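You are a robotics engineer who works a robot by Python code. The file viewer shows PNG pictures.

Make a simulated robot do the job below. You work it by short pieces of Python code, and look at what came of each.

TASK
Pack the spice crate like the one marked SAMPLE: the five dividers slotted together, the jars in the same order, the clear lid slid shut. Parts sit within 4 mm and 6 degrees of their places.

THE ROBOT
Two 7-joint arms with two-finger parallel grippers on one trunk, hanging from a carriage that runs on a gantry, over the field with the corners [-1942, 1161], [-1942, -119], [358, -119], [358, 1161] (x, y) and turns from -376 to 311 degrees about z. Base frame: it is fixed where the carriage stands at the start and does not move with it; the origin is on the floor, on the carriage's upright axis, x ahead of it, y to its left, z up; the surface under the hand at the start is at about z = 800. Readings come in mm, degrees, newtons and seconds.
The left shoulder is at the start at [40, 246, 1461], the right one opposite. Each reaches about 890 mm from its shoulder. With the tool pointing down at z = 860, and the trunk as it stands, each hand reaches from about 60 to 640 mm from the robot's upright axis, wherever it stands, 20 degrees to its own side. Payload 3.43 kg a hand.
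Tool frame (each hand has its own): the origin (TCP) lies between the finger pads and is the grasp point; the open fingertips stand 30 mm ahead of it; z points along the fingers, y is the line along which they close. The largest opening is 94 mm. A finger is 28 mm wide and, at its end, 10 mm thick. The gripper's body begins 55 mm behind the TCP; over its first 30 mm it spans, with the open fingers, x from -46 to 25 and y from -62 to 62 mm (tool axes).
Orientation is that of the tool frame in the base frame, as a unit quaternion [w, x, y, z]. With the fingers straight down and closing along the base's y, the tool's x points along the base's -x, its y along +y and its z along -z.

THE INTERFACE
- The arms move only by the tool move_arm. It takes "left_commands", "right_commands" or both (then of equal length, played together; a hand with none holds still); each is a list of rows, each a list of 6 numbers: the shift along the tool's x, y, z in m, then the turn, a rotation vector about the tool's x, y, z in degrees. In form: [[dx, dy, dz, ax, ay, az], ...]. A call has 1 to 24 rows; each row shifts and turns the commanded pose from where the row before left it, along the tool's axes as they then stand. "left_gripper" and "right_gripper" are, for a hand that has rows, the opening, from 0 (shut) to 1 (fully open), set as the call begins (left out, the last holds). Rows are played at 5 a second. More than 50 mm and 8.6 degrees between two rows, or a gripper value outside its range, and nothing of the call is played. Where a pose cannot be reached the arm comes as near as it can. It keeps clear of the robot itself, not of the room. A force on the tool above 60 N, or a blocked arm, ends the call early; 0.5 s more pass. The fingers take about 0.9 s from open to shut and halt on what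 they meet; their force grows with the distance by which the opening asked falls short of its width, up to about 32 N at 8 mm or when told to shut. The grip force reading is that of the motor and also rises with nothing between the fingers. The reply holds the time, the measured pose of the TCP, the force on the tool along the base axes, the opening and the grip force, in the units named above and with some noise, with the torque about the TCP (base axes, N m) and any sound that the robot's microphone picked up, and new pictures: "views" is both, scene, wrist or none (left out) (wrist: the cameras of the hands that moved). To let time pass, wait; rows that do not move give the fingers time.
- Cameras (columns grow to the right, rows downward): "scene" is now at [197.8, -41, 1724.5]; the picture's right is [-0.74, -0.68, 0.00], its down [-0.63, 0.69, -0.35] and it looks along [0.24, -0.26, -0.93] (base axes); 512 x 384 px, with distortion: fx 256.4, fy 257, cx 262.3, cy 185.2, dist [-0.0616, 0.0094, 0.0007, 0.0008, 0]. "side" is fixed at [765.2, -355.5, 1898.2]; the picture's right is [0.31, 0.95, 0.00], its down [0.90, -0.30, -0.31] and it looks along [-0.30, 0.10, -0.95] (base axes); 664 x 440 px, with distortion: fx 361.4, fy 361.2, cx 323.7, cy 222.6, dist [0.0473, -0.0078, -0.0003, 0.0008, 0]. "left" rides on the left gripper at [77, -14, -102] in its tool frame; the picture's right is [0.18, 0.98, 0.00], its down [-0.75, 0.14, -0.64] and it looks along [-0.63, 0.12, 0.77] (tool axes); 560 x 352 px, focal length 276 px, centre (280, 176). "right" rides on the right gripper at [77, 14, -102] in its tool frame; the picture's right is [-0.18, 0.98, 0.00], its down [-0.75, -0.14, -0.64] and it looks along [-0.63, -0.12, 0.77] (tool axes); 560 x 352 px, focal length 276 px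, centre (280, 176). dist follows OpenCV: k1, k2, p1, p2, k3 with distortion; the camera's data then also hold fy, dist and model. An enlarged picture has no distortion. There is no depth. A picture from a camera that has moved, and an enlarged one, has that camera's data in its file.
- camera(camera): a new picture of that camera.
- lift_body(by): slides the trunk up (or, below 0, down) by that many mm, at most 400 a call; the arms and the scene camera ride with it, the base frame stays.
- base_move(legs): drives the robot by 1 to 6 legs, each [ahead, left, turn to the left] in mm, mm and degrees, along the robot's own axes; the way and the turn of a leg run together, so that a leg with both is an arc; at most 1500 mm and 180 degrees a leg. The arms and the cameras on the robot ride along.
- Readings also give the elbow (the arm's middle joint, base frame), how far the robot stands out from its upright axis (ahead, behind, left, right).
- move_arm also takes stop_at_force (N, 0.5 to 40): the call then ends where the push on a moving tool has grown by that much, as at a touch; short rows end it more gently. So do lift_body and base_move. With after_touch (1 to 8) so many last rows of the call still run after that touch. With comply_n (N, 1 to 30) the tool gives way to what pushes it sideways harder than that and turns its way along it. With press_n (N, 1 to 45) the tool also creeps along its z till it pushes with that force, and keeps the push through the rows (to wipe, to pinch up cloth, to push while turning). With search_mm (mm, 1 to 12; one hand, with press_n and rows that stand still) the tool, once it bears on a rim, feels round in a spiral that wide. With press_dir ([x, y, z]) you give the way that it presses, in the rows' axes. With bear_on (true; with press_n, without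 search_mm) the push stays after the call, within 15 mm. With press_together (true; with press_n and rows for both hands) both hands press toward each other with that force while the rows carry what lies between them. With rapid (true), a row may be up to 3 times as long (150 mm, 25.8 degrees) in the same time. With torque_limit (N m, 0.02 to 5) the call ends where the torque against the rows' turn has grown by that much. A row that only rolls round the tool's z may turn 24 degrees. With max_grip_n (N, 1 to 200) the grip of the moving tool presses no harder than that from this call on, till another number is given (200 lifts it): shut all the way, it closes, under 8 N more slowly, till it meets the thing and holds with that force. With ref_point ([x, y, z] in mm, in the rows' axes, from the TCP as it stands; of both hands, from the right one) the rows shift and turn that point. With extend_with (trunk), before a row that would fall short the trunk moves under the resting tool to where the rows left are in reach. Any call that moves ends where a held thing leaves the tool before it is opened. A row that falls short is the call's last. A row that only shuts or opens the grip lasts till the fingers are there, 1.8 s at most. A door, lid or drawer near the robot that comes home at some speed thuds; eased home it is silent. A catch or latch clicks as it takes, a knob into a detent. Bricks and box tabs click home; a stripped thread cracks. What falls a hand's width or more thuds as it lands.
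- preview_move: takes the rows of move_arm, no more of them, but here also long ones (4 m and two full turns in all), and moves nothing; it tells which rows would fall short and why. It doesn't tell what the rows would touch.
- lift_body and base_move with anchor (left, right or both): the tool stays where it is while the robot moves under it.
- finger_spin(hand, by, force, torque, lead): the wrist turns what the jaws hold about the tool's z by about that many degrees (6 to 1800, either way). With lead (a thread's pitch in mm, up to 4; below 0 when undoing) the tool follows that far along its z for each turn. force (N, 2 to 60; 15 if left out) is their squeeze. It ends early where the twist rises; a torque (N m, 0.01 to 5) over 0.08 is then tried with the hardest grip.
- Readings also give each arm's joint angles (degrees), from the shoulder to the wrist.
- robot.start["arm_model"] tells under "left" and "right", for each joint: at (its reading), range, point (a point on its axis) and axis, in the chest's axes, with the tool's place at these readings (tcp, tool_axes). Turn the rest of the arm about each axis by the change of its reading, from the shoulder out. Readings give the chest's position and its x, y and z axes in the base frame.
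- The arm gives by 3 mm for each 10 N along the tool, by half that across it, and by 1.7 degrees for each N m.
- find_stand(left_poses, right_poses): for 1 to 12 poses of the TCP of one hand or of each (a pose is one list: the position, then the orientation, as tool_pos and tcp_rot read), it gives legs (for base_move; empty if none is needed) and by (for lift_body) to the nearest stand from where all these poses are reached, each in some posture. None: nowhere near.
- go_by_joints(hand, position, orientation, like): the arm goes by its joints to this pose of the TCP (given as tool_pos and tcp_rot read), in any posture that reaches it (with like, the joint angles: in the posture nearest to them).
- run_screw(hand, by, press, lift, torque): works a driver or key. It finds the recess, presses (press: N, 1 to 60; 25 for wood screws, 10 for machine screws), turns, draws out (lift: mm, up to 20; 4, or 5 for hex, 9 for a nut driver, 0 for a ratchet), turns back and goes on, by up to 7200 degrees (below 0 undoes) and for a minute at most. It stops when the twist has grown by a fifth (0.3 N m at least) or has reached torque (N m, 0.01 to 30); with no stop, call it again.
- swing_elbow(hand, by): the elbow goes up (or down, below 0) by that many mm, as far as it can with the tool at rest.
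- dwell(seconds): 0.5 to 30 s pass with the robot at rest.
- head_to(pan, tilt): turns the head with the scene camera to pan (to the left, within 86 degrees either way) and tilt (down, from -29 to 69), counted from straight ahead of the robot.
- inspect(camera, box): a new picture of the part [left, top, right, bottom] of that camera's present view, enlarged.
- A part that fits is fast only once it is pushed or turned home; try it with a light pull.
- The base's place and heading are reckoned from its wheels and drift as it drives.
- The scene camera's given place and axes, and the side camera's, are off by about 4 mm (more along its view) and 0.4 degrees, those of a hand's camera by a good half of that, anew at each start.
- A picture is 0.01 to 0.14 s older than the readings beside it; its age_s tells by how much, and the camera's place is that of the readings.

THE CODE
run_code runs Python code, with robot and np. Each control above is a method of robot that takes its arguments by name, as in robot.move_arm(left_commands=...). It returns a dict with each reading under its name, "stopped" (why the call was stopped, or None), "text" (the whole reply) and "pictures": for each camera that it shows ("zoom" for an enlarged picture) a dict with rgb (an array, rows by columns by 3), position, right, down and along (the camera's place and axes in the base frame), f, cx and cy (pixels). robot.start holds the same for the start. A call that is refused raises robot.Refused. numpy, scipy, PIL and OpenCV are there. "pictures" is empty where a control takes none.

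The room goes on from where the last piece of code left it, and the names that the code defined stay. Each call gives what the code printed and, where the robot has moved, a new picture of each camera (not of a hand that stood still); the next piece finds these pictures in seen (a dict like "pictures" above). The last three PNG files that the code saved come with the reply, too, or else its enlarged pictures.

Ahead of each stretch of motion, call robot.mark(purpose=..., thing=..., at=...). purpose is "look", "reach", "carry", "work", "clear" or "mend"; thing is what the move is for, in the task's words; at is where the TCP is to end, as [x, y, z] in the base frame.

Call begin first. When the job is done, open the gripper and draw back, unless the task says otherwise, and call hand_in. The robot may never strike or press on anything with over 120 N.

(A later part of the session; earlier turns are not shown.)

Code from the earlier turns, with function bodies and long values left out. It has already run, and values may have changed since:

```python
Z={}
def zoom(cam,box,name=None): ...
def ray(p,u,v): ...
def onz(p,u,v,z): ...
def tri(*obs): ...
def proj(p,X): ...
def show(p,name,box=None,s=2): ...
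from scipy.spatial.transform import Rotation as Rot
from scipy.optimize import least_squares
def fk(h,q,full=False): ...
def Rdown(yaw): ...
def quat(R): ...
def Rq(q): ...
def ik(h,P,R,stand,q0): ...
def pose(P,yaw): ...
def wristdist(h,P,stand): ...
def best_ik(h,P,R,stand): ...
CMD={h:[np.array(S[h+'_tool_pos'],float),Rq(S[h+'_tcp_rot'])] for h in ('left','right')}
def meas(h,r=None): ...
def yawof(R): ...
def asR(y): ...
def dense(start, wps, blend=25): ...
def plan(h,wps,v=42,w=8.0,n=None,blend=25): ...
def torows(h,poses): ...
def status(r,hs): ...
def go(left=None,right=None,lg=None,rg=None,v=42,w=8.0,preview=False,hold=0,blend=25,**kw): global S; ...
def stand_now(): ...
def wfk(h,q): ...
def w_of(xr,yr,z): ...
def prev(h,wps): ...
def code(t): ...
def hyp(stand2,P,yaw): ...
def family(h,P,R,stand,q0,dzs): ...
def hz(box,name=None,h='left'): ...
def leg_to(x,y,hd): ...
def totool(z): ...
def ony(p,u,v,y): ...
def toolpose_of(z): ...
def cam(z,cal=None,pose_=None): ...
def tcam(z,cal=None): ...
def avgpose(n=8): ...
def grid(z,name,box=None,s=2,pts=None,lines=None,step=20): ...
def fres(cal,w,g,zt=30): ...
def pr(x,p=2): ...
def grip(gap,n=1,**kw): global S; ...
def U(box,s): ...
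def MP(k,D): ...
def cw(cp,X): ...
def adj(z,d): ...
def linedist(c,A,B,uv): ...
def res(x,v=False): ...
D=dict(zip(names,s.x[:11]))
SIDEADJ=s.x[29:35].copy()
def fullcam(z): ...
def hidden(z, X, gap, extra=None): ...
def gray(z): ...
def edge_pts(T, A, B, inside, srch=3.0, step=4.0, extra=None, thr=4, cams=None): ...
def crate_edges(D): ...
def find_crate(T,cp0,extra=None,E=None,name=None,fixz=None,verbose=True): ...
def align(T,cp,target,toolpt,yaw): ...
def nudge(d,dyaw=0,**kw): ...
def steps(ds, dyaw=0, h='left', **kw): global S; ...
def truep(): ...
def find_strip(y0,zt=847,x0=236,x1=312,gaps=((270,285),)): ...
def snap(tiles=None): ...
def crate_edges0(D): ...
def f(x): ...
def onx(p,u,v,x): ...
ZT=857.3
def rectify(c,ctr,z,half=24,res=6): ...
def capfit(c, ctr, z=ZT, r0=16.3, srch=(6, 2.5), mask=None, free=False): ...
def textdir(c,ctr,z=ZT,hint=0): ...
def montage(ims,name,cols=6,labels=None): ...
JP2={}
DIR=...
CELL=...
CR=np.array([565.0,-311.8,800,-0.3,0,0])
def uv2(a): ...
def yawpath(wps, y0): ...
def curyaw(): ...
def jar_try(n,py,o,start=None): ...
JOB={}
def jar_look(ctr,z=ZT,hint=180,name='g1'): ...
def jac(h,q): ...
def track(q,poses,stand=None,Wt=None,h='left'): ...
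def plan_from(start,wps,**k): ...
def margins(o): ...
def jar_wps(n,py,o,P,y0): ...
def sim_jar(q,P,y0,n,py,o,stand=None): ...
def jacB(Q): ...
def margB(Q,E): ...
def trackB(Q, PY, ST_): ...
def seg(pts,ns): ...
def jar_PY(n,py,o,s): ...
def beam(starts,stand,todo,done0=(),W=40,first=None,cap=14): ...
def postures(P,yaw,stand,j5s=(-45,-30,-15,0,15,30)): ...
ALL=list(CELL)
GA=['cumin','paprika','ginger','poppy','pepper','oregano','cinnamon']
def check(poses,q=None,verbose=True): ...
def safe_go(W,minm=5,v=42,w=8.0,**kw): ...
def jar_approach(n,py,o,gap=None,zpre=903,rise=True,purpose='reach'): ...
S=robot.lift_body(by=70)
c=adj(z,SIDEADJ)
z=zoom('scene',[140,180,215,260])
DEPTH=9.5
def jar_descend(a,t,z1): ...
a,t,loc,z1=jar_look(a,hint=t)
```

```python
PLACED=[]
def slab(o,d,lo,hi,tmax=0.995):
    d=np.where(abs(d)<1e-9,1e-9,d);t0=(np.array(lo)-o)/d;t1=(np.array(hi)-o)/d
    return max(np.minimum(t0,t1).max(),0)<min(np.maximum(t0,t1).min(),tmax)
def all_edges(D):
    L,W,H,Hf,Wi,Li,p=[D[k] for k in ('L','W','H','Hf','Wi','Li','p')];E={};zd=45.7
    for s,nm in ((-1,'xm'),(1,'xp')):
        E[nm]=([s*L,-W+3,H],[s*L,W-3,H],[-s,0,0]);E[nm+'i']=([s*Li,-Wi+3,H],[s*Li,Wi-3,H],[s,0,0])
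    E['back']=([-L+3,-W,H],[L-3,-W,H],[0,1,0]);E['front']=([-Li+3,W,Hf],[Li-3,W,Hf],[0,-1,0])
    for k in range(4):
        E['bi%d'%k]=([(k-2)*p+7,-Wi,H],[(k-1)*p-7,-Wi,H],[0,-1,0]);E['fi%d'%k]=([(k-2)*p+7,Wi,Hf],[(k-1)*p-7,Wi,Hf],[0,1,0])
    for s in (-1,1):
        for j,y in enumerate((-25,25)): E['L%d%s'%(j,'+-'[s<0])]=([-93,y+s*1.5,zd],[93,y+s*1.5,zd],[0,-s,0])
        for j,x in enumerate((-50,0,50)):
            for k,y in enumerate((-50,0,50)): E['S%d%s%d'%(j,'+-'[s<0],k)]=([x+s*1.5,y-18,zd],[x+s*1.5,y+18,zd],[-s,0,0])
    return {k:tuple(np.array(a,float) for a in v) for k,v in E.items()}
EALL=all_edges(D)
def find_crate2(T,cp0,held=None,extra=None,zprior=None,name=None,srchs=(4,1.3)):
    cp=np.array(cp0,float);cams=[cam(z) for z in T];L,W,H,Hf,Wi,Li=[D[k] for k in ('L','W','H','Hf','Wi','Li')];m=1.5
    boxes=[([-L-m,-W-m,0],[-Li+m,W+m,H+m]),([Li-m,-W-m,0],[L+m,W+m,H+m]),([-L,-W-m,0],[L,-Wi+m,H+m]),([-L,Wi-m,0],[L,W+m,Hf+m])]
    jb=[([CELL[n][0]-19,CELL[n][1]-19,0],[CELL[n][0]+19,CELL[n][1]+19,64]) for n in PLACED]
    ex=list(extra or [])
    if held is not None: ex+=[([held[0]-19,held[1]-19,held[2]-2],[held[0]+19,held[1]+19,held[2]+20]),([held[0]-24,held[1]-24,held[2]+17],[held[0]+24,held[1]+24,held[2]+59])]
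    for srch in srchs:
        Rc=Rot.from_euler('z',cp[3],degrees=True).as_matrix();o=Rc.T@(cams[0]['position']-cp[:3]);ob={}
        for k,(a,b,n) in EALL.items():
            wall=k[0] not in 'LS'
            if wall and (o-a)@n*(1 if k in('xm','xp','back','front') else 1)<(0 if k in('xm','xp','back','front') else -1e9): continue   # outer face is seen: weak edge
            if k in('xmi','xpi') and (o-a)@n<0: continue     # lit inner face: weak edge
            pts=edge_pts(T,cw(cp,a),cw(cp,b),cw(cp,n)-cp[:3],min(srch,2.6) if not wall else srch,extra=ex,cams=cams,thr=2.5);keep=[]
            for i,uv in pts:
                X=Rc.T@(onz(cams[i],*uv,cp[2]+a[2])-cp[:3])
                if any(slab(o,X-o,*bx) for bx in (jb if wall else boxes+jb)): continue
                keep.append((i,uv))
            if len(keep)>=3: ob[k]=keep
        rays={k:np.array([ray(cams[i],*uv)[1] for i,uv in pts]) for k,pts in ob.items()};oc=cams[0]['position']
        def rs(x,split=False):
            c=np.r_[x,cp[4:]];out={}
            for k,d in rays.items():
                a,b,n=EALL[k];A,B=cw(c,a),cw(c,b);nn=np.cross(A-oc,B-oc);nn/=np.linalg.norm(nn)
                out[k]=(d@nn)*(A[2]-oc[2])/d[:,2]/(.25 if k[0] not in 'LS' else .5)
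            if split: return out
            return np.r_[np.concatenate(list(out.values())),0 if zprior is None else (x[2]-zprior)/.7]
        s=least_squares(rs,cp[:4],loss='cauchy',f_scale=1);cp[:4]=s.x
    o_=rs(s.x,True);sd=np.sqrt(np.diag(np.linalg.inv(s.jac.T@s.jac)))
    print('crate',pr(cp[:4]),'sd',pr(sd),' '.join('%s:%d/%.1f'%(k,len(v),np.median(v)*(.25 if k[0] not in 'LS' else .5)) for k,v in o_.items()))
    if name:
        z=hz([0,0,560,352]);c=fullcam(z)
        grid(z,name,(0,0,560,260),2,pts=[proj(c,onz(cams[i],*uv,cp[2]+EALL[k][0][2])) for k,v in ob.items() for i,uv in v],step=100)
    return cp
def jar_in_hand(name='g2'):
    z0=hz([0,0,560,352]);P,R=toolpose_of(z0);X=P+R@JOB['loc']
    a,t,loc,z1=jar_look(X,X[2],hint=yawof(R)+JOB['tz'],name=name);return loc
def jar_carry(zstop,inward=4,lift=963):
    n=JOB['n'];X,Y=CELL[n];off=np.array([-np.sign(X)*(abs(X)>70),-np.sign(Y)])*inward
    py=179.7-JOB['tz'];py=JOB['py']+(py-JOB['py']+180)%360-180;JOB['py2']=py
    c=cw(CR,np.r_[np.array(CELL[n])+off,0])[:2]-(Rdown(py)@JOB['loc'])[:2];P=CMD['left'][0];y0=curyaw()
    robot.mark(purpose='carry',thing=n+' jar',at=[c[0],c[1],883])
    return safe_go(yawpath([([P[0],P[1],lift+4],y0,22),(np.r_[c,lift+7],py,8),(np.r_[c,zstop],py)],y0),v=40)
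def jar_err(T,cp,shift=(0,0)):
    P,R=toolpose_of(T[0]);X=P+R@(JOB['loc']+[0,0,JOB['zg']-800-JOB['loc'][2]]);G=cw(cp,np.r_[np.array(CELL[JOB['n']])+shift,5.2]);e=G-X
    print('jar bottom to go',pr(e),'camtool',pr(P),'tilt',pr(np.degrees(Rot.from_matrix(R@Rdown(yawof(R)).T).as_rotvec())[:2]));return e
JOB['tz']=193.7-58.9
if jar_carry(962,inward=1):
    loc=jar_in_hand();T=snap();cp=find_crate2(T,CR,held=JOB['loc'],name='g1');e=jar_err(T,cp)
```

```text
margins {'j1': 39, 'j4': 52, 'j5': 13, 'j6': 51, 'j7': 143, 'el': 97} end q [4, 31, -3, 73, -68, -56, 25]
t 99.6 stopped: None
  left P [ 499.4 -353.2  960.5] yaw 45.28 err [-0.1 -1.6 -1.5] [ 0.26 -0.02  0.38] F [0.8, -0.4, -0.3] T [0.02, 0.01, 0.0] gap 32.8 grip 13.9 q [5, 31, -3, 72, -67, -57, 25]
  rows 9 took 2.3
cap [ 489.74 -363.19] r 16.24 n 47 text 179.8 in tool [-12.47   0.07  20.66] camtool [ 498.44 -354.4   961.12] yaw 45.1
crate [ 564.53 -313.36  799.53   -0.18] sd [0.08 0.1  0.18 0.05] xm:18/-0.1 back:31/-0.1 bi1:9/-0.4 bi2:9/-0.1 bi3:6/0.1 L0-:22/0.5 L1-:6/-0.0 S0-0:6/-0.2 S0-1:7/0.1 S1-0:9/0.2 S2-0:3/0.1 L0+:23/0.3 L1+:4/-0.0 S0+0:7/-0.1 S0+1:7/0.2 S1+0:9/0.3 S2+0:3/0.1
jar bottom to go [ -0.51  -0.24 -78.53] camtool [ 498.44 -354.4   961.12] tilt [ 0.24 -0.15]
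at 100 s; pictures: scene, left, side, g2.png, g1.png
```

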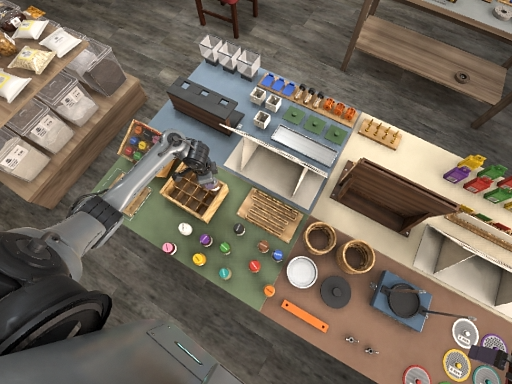

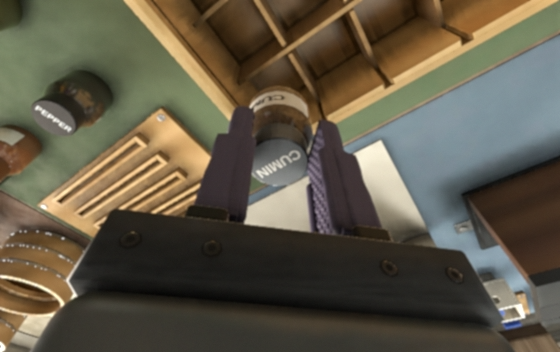

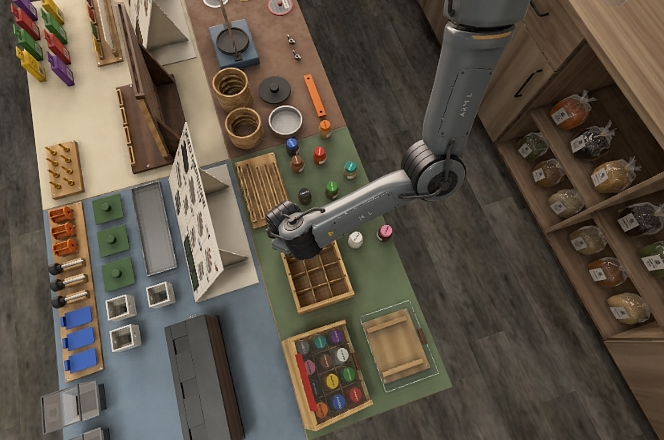

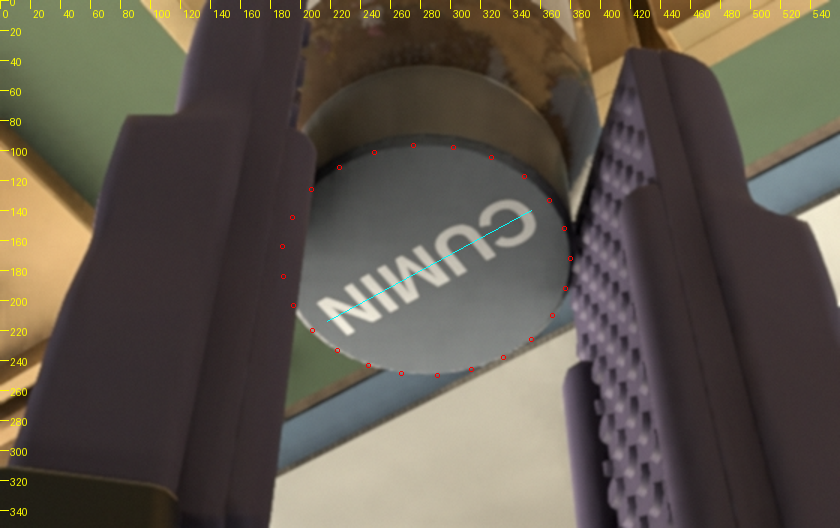

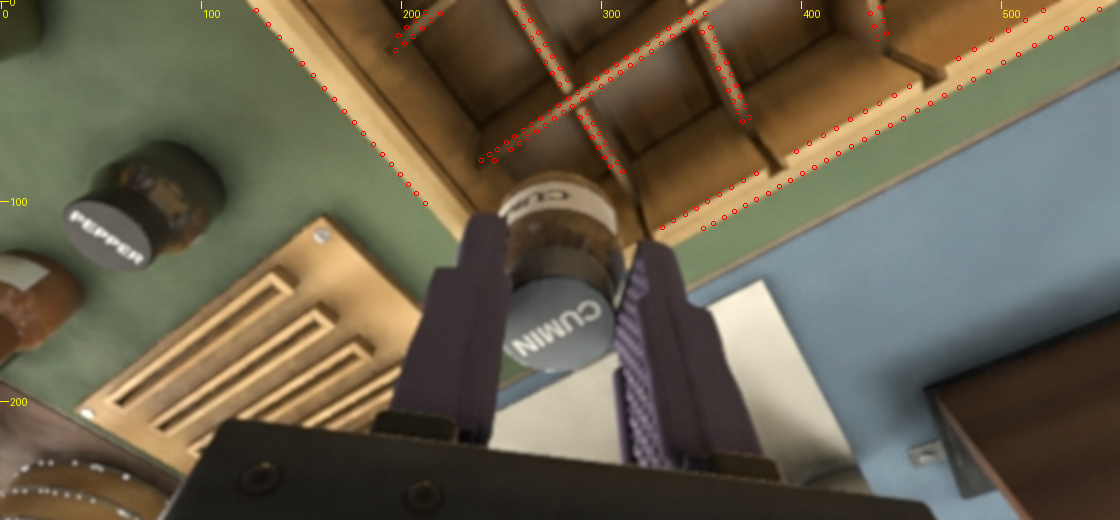

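```python
def lower(e,first=None,force=4.5,over=4.0):
    # down by -e[2] to the floor, slow at the rim, the dividers and the floor
    h=-e[2];ds=[];z=h;lat=np.array(e[:2]) if first is None else np.array(first)
    while z>-over and len(ds)<24:
        slow=(70<z<79) or (38<z<47)
        st_=1.8 if z<3.5 else (3.5 if slow else min(10,max(3,z-3),max(3,z-78) if z>79 else 10,max(3,z-46) if z>47 else 10))
        ds.append([*(lat if not ds else (0,0)),-st_]);z-=st_
    P0=CMD['left'][0].copy();steps(ds,stop_at_force=force);went=P0[2]-CMD['left'][0][2]
    zt=truep()[2];print('went %.1f of %.1f; TCP z %.1f, expected %.1f'%(went,h,zt,JOB['zg']+5.2));return abs(zt-JOB['zg']-5.2)<2.6
ok=lower(e,first=[0,0])
z=hz([170,40,390,210])
```

```text
['time_s: 104.0', "left joints allow a turn about the tool's z of: [260.0, -360.0]", "stopped in row 15 (left hand): the force on the tool changed by as much as was asked; the commanded pose now lies on the row's line, as far along as the tool got"]
t 104.0 stopped: stopped in row 15 (left hand): the force on the tool changed by as much as was asked; the commanded pose now lies on the row's line, as far along as the tool got
  left P [ 499.1 -351.2  883.9] yaw 44.77 err [0. 0. 0.] [-0.02 -0.26 -0.13] F [-0.2, -0.2, -0.5] T [-0.02, 0.01, 0.03] gap 32.8 grip 14.9 q [8, 29, -13, 56, -48, -48, 10]
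went 78.1 of 78.5; TCP z 884.1, expected 883.0
at 104 s; pictures: scene, left, side, 804_zoom.png
```

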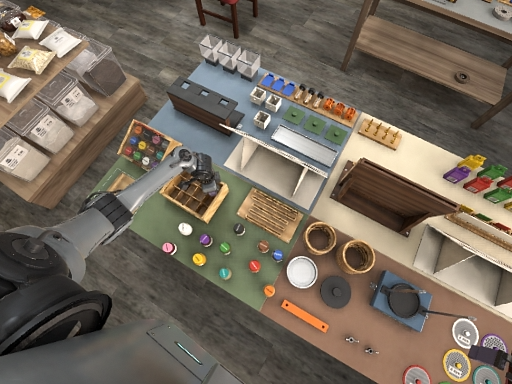

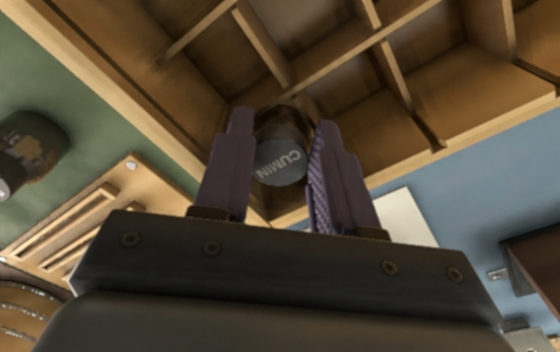

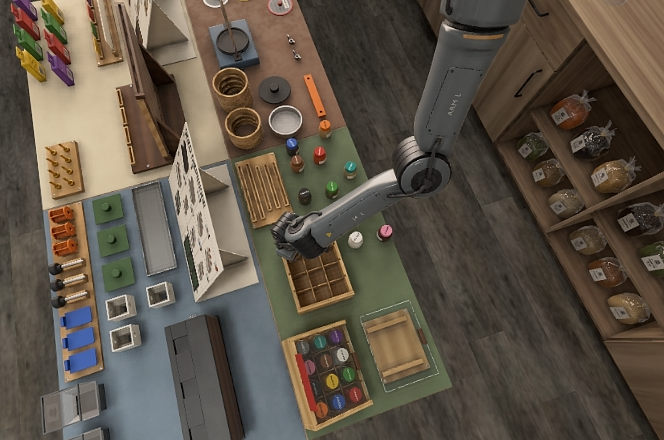

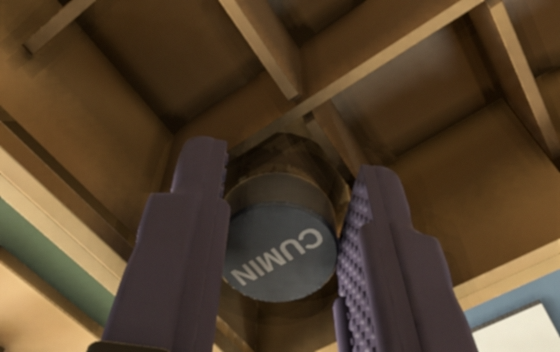

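```python
def release(gap=37.5):
    robot.mark(purpose='clear',thing=JOB['n']+' jar',at=[*CMD['left'][0][:2],925]);grip(gap);PLACED.append(JOB['n'])
def replan(G,top=3,**k):
    todo=[n for n in G if n not in PLACED]
    B=beam([(np.array(S['left_joint angles']),np.r_[CMD['left'][0],curyaw()],'now')],stand_now(),todo,PLACED,W=60,**k)
    for b in B[:top]: print(round(b[0]),round(b[1]),[(x[0][:4],x[1],x[3],x[4]) for x in b[4]])
    return B[0][4]
release()
G9=GA+['fennel','cloves']
pl=replan(G9);pl=replan(G9+['turmeric']);pl=replan(G9+['turmeric','salt']);pl=replan(ALL)
```

```text
t 105.2 stopped: None
  left P [ 499.2 -351.   883.8] yaw 44.77 err [ 0.1  0.2 -0.1] [-0.02 -0.26 -0.13] F [0.2, -0.1, -0.1] T [0.0, -0.03, 0.0] gap 42.1 grip 0.1 q [8, 29, -13, 56, -48, -48, 10]
37 12 [('papr', 45, 16, 'j5'), ('cinn', 45, 18, 'j5'), ('ging', -45, 12, 'j4'), ('popp', 0, 18, 'el'), ('clov', -45, 15, 'j5'), ('fenn', 0, 14, 'el'), ('pepp', -90, 18, 'el'), ('oreg', -90, 15, 'j5')]
40 12 [('papr', 45, 16, 'j5'), ('ging', -45, 12, 'j4'), ('popp', 0, 19, 'el'), ('clov', -45, 15, 'j5'), ('fenn', 0, 14, 'el'), ('cinn', 0, 12, 'el'), ('pepp', -90, 15, 'el'), ('oreg', -90, 17, 'j5')]
42 11 [('ging', -45, 11, 'j4'), ('papr', 45, 15, 'j5'), ('popp', 0, 15, 'j5'), ('clov', -45, 15, 'j5'), ('fenn', 0, 24, 'el'), ('cinn', 0, 19, 'el'), ('pepp', -90, 20, 'j5'), ('oreg', -90, 14, 'j5')]
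41 12 [('papr', 45, 16, 'j5'), ('cinn', 45, 18, 'j5'), ('ging', -45, 12, 'j4'), ('popp', 0, 18, 'el'), ('turm', 0, 19, 'j5'), ('clov', -45, 14, 'el'), ('fenn', 0, 13, 'el'), ('pepp', -90, 17, 'el'), ('oreg', -90, 15, 'j5')]
47 12 [('papr', 45, 16, 'j5'), ('cinn', 45, 18, 'j5'), ('turm', 45, 15, 'j5'), ('ging', -45, 12, 'j4'), ('popp', 0, 16, 'el'), ('clov', -45, 12, 'el'), ('fenn', 0, 12, 'el'), ('pepp', -90, 17, 'el'), ('oreg', -90, 15, 'j5')]
53 12 [('papr', 45, 16, 'j5'), ('cinn', 45, 18, 'j5'), ('ging', -45, 12, 'j4'), ('popp', 0, 18, 'el'), ('turm', 0, 19, 'j5'), ('clov', -45, 14, 'el'), ('fenn', 0, 13, 'el'), ('oreg', -90, 17, 'j5'), ('pepp', -90, 19, 'el')]
40 13 [('clov', -45, 24, 'j5'), ('ging', -45, 13, 'j4'), ('turm', 0, 14, 'j5'), ('salt', 90, 20, 'el'), ('cinn', 45, 27, 'j6'), ('papr', 45, 18, 'el'), ('popp', 0, 14, 'el'), ('fenn', 0, 14, 'el'), ('pepp', -90, 18, 'el'), ('oreg', -90, 15, 'j5')]
42 12 [('clov', -45, 24, 'j5'), ('ging', -45, 13, 'j4'), ('turm', 0, 14, 'j5'), ('salt', 90, 20, 'el'), ('cinn', 90, 12, 'el'), ('papr', 45, 22, 'el'), ('popp', 0, 15, 'el'), ('fenn', 0, 15, 'el'), ('pepp', -90, 19, 'el'), ('oreg', -90, 15, 'j5')]
46 13 [('clov', -45, 24, 'j5'), ('turm', 0, 20, 'j5'), ('papr', 45, 15, 'j5'), ('salt', 90, 19, 'j5'), ('oreg', 90, 16, 'el'), ('cinn', 45, 24, 'j5'), ('ging', -45, 13, 'j4'), ('popp', 0, 15, 'el'), ('fenn', 0, 15, 'el'), ('pepp', -90, 19, 'el')]
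435 0 [('papr', 45, 16, 'j5'), ('cinn', 45, 18, 'j5'), ('turm', 45, 15, 'j5'), ('clov', -45, 18, 'j5'), ('oreg', -90, 26, 'j5'), ('salt', -90, 21, 'j7'), ('hibi', -90, 18, 'j1'), ('ging', -45, 17, 'j4'), ('popp', 0, 0, 'el'), ('fenn', 0, 3, 'el'), ('pepp', -90, 7, 'el')]
477 -1 [('turm', 45, 18, 'j5'), ('papr', 45, 16, 'j5'), ('cinn', 45, 18, 'j5'), ('clov', -45, 18, 'j5'), ('oreg', -90, 26, 'j5'), ('salt', -90, 21, 'j7'), ('hibi', -90, 19, 'j1'), ('ging', -45, 17, 'j4'), ('popp', 0, -1, 'el'), ('fenn', 0, 3, 'el'), ('pepp', -90, 6, 'el')]
519 -2 [('papr', 45, 16, 'j5'), ('cinn', 45, 18, 'j5'), ('turm', 45, 15, 'j5'), ('clov', -45, 18, 'j5'), ('oreg', -90, 26, 'j5'), ('salt', -90, 21, 'j7'), ('hibi', -90, 18, 'j1'), ('ging', -45, 17, 'j4'), ('popp', 0, 0, 'el'), ('pepp', -90, 14, 'el'), ('fenn', 0, -2, 'el')]
at 105 s; pictures: scene, left, side
```

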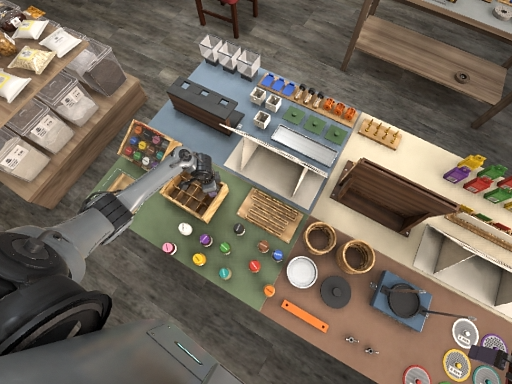

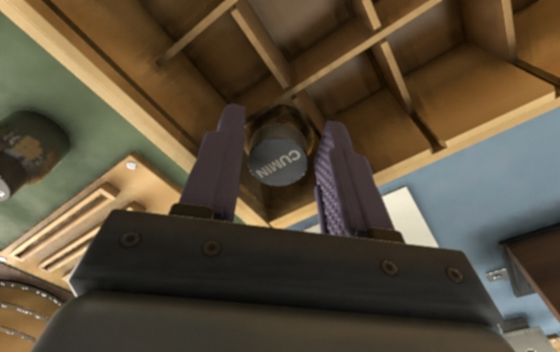

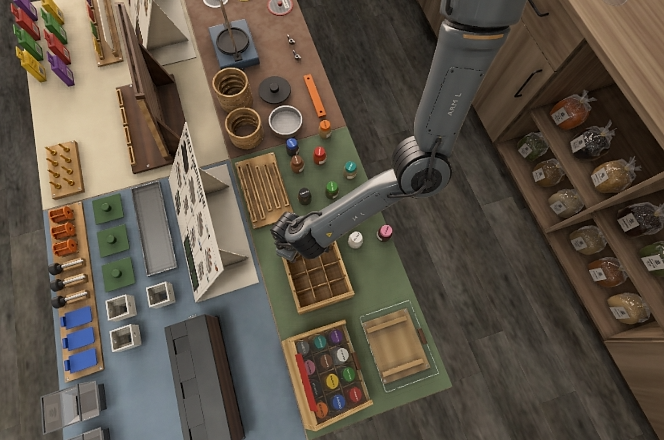

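```python
if jar_approach('cloves',-45,-12.5): a,t,loc,z1=jar_look(JP2['cloves'],hint=DIR['cloves'])
zoom('side',[275,225,365,315],'s23');grid(Z['s23'],'g2',s=1.5)
```

```text
margins {'j1': 40, 'j4': 42, 'j5': 26, 'j6': 54, 'j7': 150, 'el': 95} end q [-24, 35, -16, 95, -39, -52, 15]
t 107.3 stopped: None
  left P [ 427.5 -162.   901.8] yaw 35.75 err [-1.  -0.8 -1.2] [ 0.18  0.18 -0.05] F [-1.1, 0.5, 0.5] T [0.0, -0.01, 0.0] gap 37.2 grip 0.0 q [-24, 36, -17, 95, -39, -52, 16]
  rows 8 took 2.1
cap [ 416.97 -169.01] r 16.25 n 68 text 260.2 in tool [-11.96  -0.45  44.37] camtool [ 426.98 -162.53  901.68] yaw 35.7
at 107 s; pictures: scene, left, side, g1.png, g2.png
```

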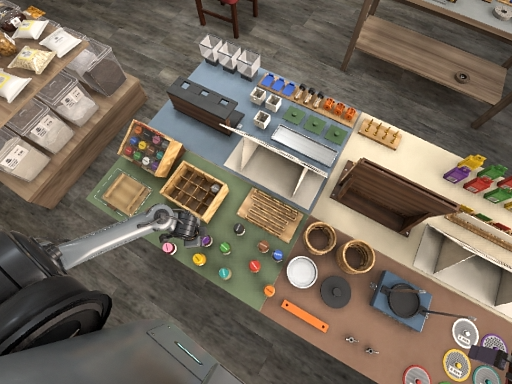

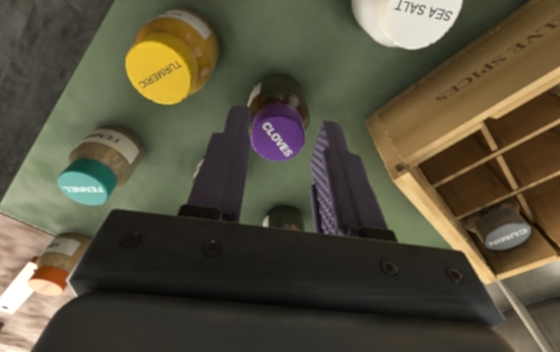

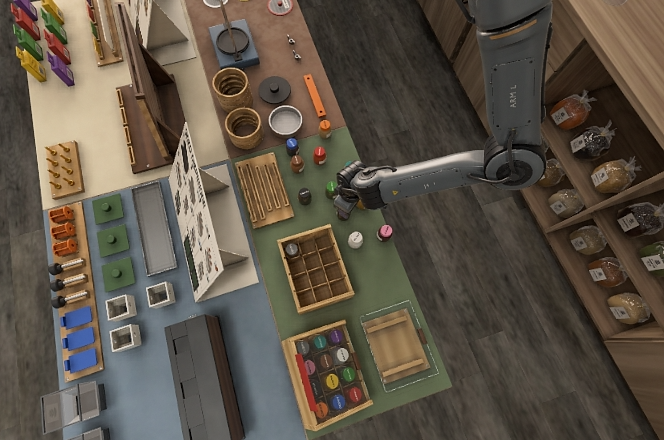

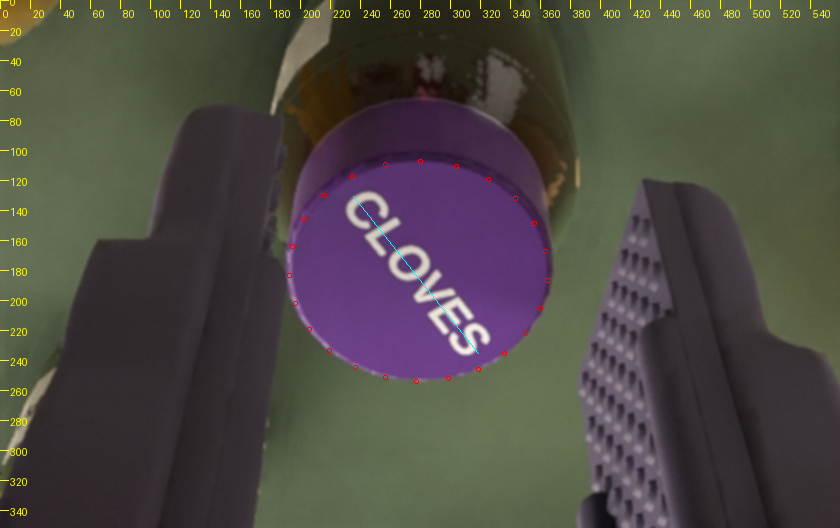

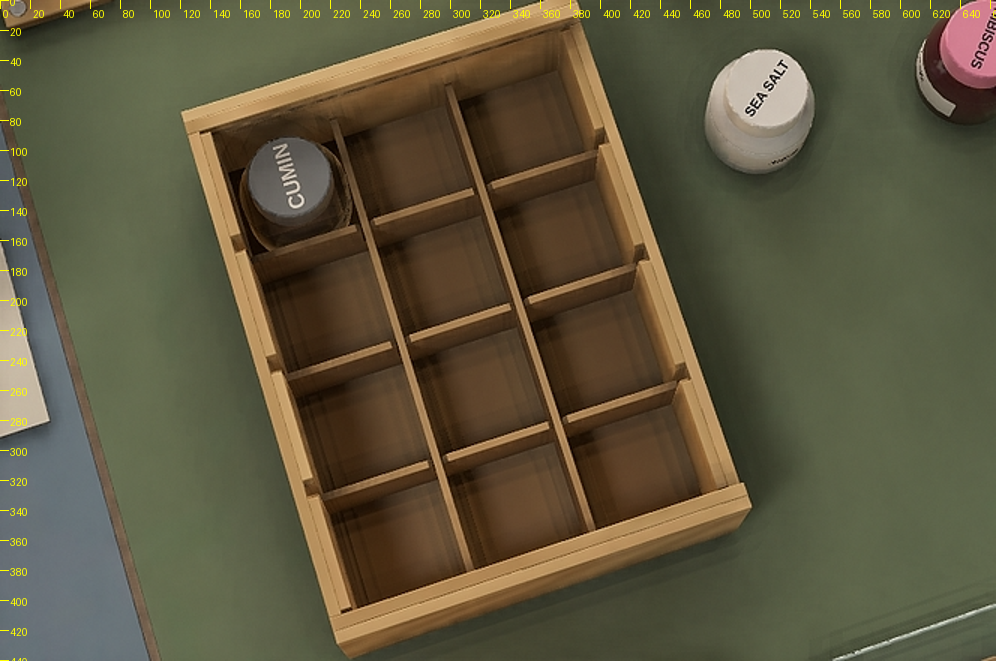

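```python
def jar_take(a,t,z1):
    jar_descend(a,t,z1)
    a,t,loc,z1=jar_look(a,hint=t,name=None)
    tol=1.3 if JOB['o'] else 4
    if abs(loc[0]-JOB['o'])>tol or abs(loc[1])>3.5 or abs(loc[2]-20.5)>2.5: print('NOT CLOSED: off',loc);return False
    return jar_close(a,t)
def jar_close(a,t):
    y=yawof(toolpose_of(hz([0,0,560,352]))[1]);grip(0,max_grip_n=16)
    P,R=toolpose_of(hz([0,0,560,352]));l=R.T@(np.r_[a,ZT]-P);l[1]=0;X=P+R@l
    a2,t2,loc,z1=jar_look(X,hint=t,name='g2')
    JOB.update(loc=loc,tz=t-y,zg=(toolpose_of(z1)[0][2]+meas('left')[0][2])/2)
    ok=31.5<S['left_finger_gap']<34.5 and abs(loc[1])<1 and abs(loc[0]-l[0])<1.2
    if not ok: print('GRIP DOUBTFUL')
    return ok
def jar_over(zstop,inward):
    global cp,T,e
    if not jar_carry(zstop,inward): return False
    loc=jar_in_hand();T=snap();cp=find_crate2(T,CR,held=JOB['loc'],name='g1');e=jar_err(T,cp)
    return np.linalg.norm(loc-JOB['loc'])<1.2
if jar_take(a,t,z1): print(jar_over(961,1))
```

```text
descend [  0.18   0.71 -23.88] dyaw -0.2
t 108.3 stopped: None
  left P [ 428.7 -160.   878.4] yaw 35.75 err [ 0.   0.5 -0.7] [0.18 0.18 0.11] F [-0.2, 0.1, 0.2] T [-0.03, -0.02, 0.0] gap 46.1 grip 0.0 q [-22, 35, -20, 90, -35, -49, 12]
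cap [ 415.98 -169.66] r 16.36 n 70 text 260.2 in tool [-14.04   0.16  22.5 ] camtool [ 427.27 -161.36  879.81] yaw 35.8
NOT CLOSED: off [-14.    0.2  22.5]
at 108 s; pictures: scene, left, side, 815_zoom.png, 816_zoom.png
```

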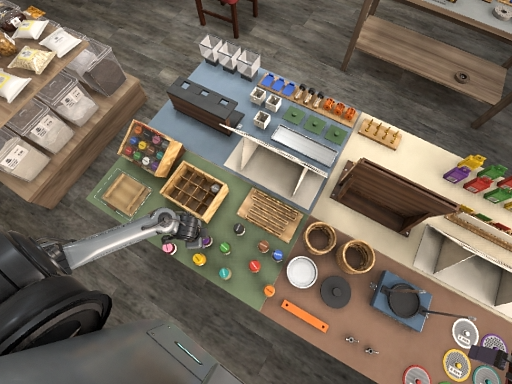

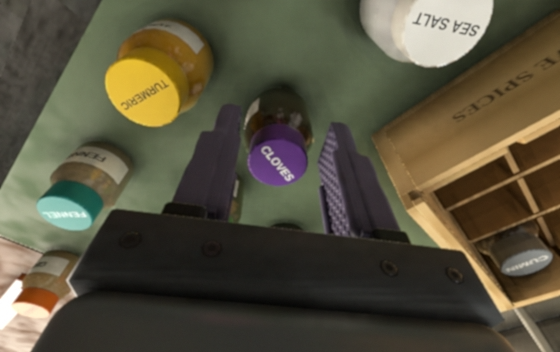

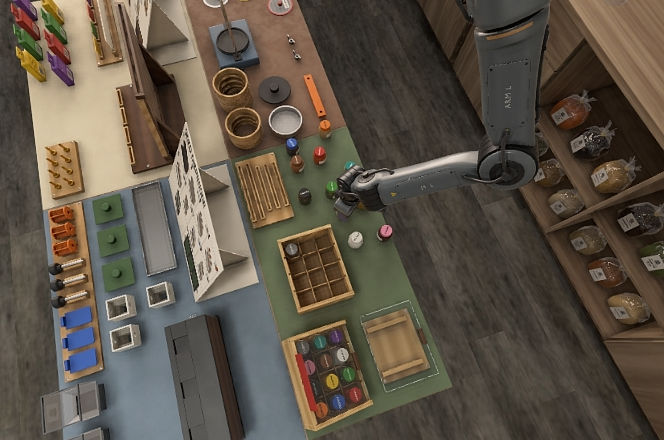

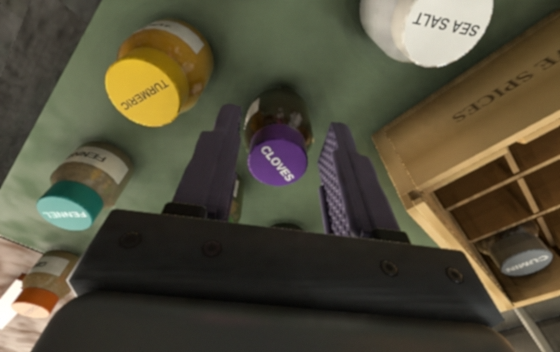

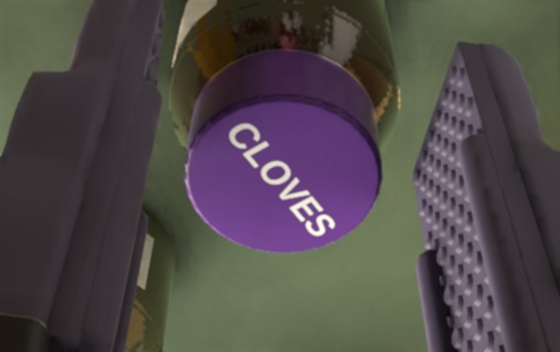

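```python
_tp0=toolpose_of
def toolpose_of(z): return z['pose'] if 'pose' in z else _tp0(z)
def hz(box,name=None,h='left'):
    z=robot.inspect(camera=h,box=[int(b) for b in box])['pictures']['zoom'];z['tool']=meas(h);z['gap']=S[h+'_finger_gap']
    P,R=_tp0(z);z['pose']=((P+z['tool'][0])/2,R)
    if name: Z[name]=z
    return z
def jar_fix(a,t):
    a,t,loc,z1=jar_look(a,hint=t,name=None);R=toolpose_of(z1)[1]
    steps([R@[loc[0]-JOB['o']*.97,loc[1]*.7,loc[2]-20.5]])
    a,t,loc,z1=jar_look(a,hint=t,name=None)
    if abs(loc[0]-JOB['o'])>1.3: print('STILL OFF');return False
    return jar_close(a,t)
if jar_fix(a,t): print(jar_over(961,1))
```

```text
cap [ 417.07 -168.58] r 16.25 n 71 text 260.2 in tool [-13.49   0.05  21.79] camtool [ 427.98 -160.68  879.11] yaw 35.8
t 108.8 stopped: None
  left P [ 426.5 -161.   876.4] yaw 35.75 err [-1.1  0.3 -1.4] [0.18 0.18 0.11] F [-0.8, 0.1, 0.2] T [0.04, -0.04, -0.02] gap 46.1 grip 0.2 q [-22, 34, -20, 89, -34, -49, 12]
cap [ 416.93 -168.94] r 16.26 n 70 text 260.2 in tool [-12.46   0.08  19.86] camtool [ 427.   -161.65  877.18] yaw 35.8
t 110.0 stopped: None
  left P [ 426.6 -160.9  876.4] yaw 35.75 err [-1.   0.4 -1.4] [0.18 0.18 0.11] F [-0.2, -0.2, -0.4] T [-0.01, 0.01, -0.02] gap 33.0 grip 14.4 q [-22, 34, -20, 89, -34, -49, 12]
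cap [ 416.98 -168.76] r 16.23 n 52 text 260.2 in tool [-12.46  -0.03  19.81] camtool [ 427.12 -161.55  877.12] yaw 35.8
margins {'j1': 39, 'j4': 38, 'j5': 23, 'j6': 52, 'j7': 129, 'el': 105} end q [-3, 51, -27, 89, -59, -39, -43]
t 113.3 stopped: None
  left P [ 500.4 -272.5  960.4] yaw -44.77 err [ 0.3 -1.3 -0.6] [ 0.15  0.06 -0.04] F [0.6, -0.3, -0.4] T [0.04, 0.04, 0.03] gap 33.0 grip 14.8 q [-2, 51, -27, 89, -60, -38, -43]
  rows 14 took 3.3
cap [ 491.72 -263.4 ] r 16.28 n 55 text 179.8 in tool [-12.58   0.08  19.81] camtool [ 500.7  -272.25  960.94] yaw -44.6
crate [ 565.06 -312.25  800.35   -0.36] sd [0.09 0.07 0.14 0.06] xm:21/-0.0 back:7/-0.1 front:17/-0.1 bi0:5/-0.1 fi1:9/-0.0 fi2:4/-0.0 L0-:12/0.2 L1-:17/1.1 S0-1:9/0.1 S0-2:7/0.2 S1-2:6/-0.3 L0+:12/0.1 L1+:16/0.9 S0+1:8/0.1 S0+2:8/0.2 S1+2:5/-0.3
jar bottom to go [ -1.58   1.41 -78.65] camtool [ 500.7  -272.25  960.94] tilt [ 0.21 -0.08]
True
at 113 s; pictures: scene, left, side, g2.png, g1.png
```

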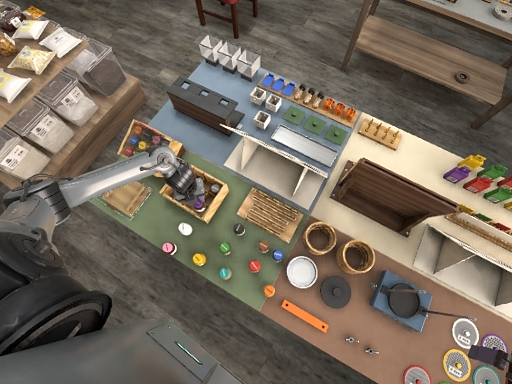

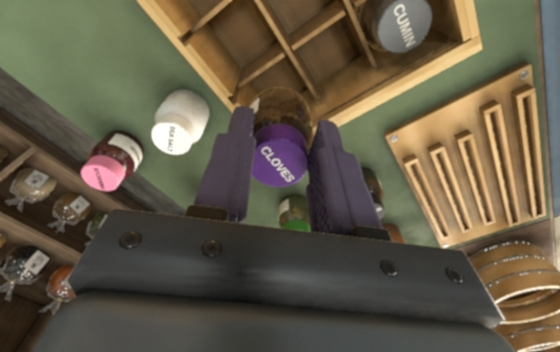

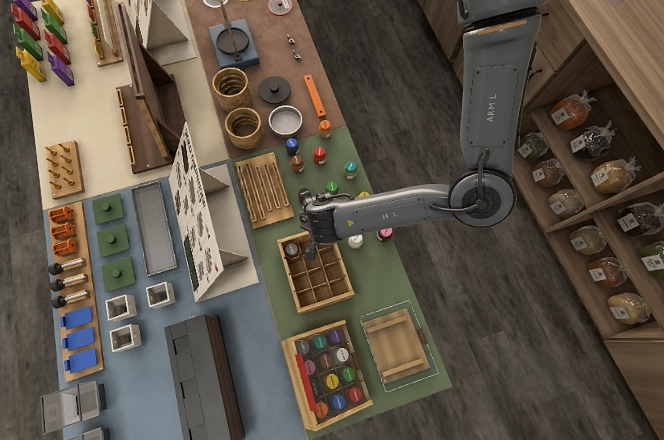

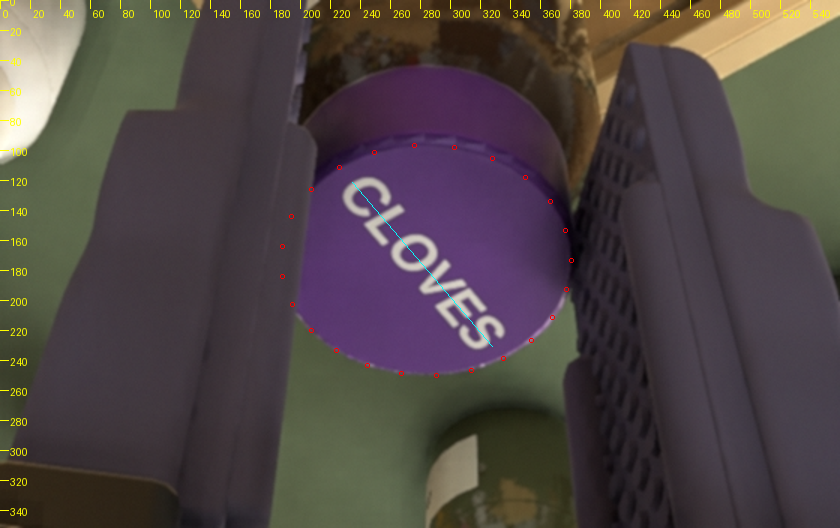

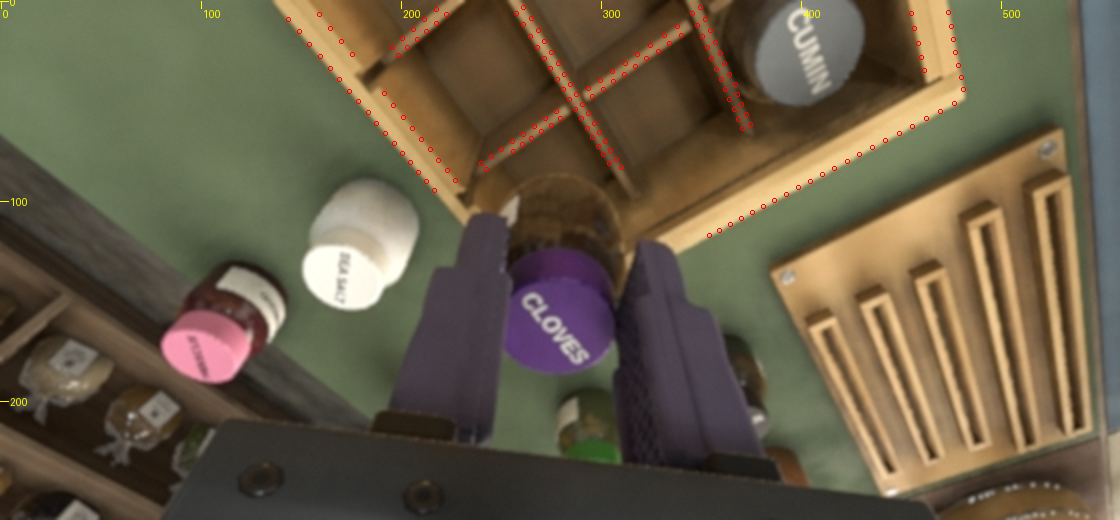

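```python
def div_offsets(T,cp,held):
    cams=[cam(z) for z in T];Rc=Rot.from_euler('z',cp[3],degrees=True).as_matrix();out={}
    ex=[([held[0]-19,held[1]-19,held[2]-2],[held[0]+19,held[1]+19,held[2]+20]),([held[0]-24,held[1]-24,held[2]+17],[held[0]+24,held[1]+24,held[2]+59])]
    for k,(a,b,n) in EALL.items():
        if k[0] not in 'LS': continue
        pts=edge_pts(T,cw(cp,a),cw(cp,b),cw(cp,n)-cp[:3],1.8,extra=ex,cams=cams,thr=3.5);ax=1 if k[0]=='L' else 0
        out.setdefault(k[:2],[]).extend([(Rc.T@(onz(cams[i],*uv,cp[2]+a[2])-cp[:3]))[ax]-a[ax] for i,uv in pts])
    return {k:(round(float(np.median(v)),1),len(v)) for k,v in out.items() if len(v)>7}
def cell_shift(dv):
    X,Y=CELL[JOB['n']];g=lambda k:dv.get(k,(0,0))[0]
    sx=sum(g('S%d'%j) for j,x in enumerate((-50,0,50)) if abs(x-X)==25)/2;sy=sum(g('L%d'%j) for j,y in enumerate((-25,25)) if abs(y-Y)==25)/2
    return np.array([sx,sy])
dv=div_offsets(T,cp,JOB['loc']);sh=cell_shift(dv);print(dv,sh)
def jar_set(gap=39,bias=0.3):
    dv=div_offsets(T,cp,JOB['loc']);X,Y=CELL[JOB['n']];sh=cell_shift(dv)+np.array([-np.sign(X)*(abs(X)>70),-np.sign(Y)])*bias;print(dv,sh)
    e=jar_err(T,cp,sh)
    if np.abs(e[:2]).max()>6: print('FAR OFF');return False
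    if lower(e,first=e[:2]*.85): release(gap);return True
    print('NOT SEATED');return False
ok=jar_set();z=hz([170,40,390,210])
```

```text
{'L0': (-0.2, 24), 'L1': (-0.9, 33), 'S0': (0.2, 34), 'S1': (-0.3, 11)} [ 0.1 -0.5]
{'L0': (-0.2, 24), 'L1': (-0.9, 33), 'S0': (0.2, 34), 'S1': (-0.3, 11)} [ 0.4 -0.8]
jar bottom to go [ -1.19   0.66 -78.65] camtool [ 500.7  -272.25  960.94] tilt [ 0.21 -0.08]
['time_s: 117.7', "left joints allow a turn about the tool's z of: [170.0, -290.0]", "stopped in row 15 (left hand): the force on the tool changed by as much as was asked; the commanded pose now lies on the row's line, as far along as the tool got"]
t 117.7 stopped: stopped in row 15 (left hand): the force on the tool changed by as much as was asked; the commanded pose now lies on the row's line, as far along as the tool got
  left P [ 498.6 -272.3  884.1] yaw -44.67 err [0. 0. 0.] [0.15 0.06 0.07] F [0.3, 0.0, 0.4] T [0.04, -0.02, 0.02] gap 33.0 grip 14.5 q [1, 43, -32, 72, -47, -36, -57]
went 76.9 of 78.6; TCP z 883.9, expected 882.0
t 118.9 stopped: None
  left P [ 498.4 -272.5  884.1] yaw -44.67 err [-0.2 -0.2  0. ] [ 0.11 -0.04  0.07] F [-0.2, 0.7, 0.3] T [0.01, -0.02, 0.01] gap 41.9 grip 0.1 q [1, 43, -32, 72, -47, -36, -57]
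at 119 s; pictures: scene, left, side, 844_zoom.png
```

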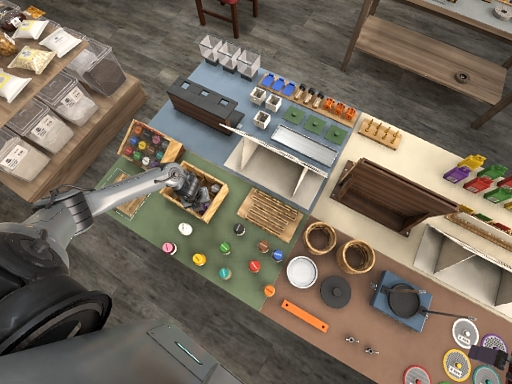

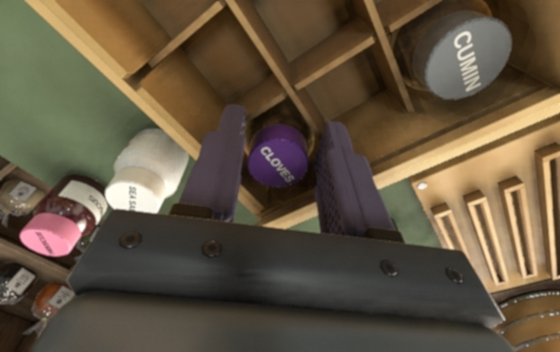

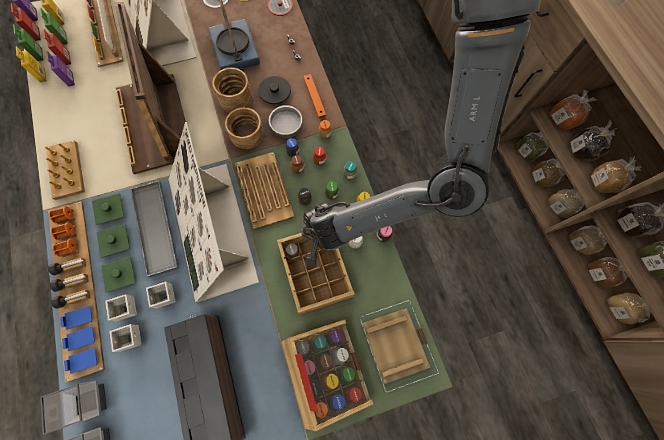

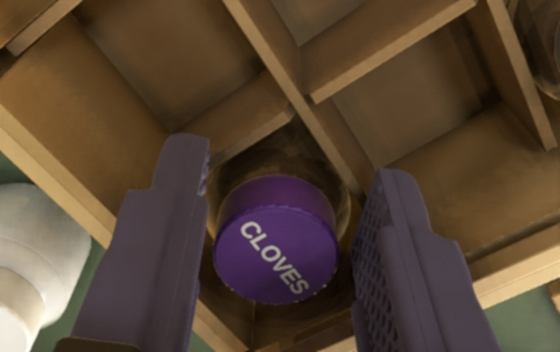

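```python
G11=[n for n in ALL if n!='hibiscus']
pl=replan(G11);replan(ALL,top=1)
def nxt(pl):
    global a,t,loc,z1
    n,py,o=pl[0][:3];print('NEXT',n,py,o)
    if not jar_approach(n,py,o): return False
    a,t,loc,z1=jar_look(JP2[n],hint=DIR[n]);return np.linalg.norm(a-JP2[n])<4 and abs(t-DIR[n])<4
print(nxt(pl))
zoom('side',[275,225,365,315],'s23');grid(Z['s23'],'g2',s=1.2)
```

```text
34 13 [('ging', -45, 13, 'j4'), ('turm', 0, 14, 'j5'), ('salt', 90, 20, 'el'), ('papr', 45, 20, 'j5'), ('popp', 0, 18, 'el'), ('fenn', 0, 18, 'el'), ('cinn', 0, 15, 'el'), ('pepp', -90, 17, 'el'), ('oreg', -90, 15, 'j5')]
34 13 [('ging', -45, 13, 'j4'), ('turm', 0, 14, 'j5'), ('salt', 90, 20, 'el'), ('papr', 45, 20, 'j5'), ('cinn', 45, 19, 'el'), ('popp', 0, 15, 'el'), ('fenn', 0, 14, 'el'), ('pepp', -90, 18, 'el'), ('oreg', -90, 15, 'j5')]
34 13 [('ging', -45, 13, 'j4'), ('turm', 0, 14, 'j5'), ('salt', 90, 20, 'el'), ('papr', 45, 20, 'j5'), ('popp', 0, 18, 'el'), ('cinn', 0, 24, 'el'), ('fenn', 0, 16, 'el'), ('pepp', -90, 20, 'el'), ('oreg', -90, 14, 'j5')]
324 2 [('fenn', 0, 14, 'j5'), ('papr', 45, 25, 'j5'), ('salt', 90, 14, 'el'), ('cinn', 45, 24, 'el'), ('ging', -45, 14, 'j4'), ('oreg', -90, 21, 'j5'), ('hibi', -90, 11, 'el'), ('popp', 0, 4, 'el'), ('turm', 0, 2, 'el'), ('pepp', -90, 17, 'el')]
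NEXT ginger -45 12.5
margins {'j1': 62, 'j4': 48, 'j5': 31, 'j6': 35, 'j7': 119, 'el': 36} end q [4, 14, -67, 83, -28, -70, -42]
t 122.0 stopped: None
  left P [ 107.9 -119.8  902.8] yaw -50.41 err [ 0.9  1.4 -0.2] [-0.1   0.05 -0.21] F [0.7, -0.4, 0.0] T [0.03, 0.01, -0.02] gap 38.8 grip 0.1 q [5, 14, -67, 83, -29, -70, -40]
  rows 13 took 3.1
cap [ 115.25 -131.36] r 16.38 n 67 text 174.8 in tool [13.1   1.14 46.06] camtool [ 107.79 -120.43  903.34] yaw -50.4
True
at 122 s; pictures: scene, left, side, g1.png, g2.png
```

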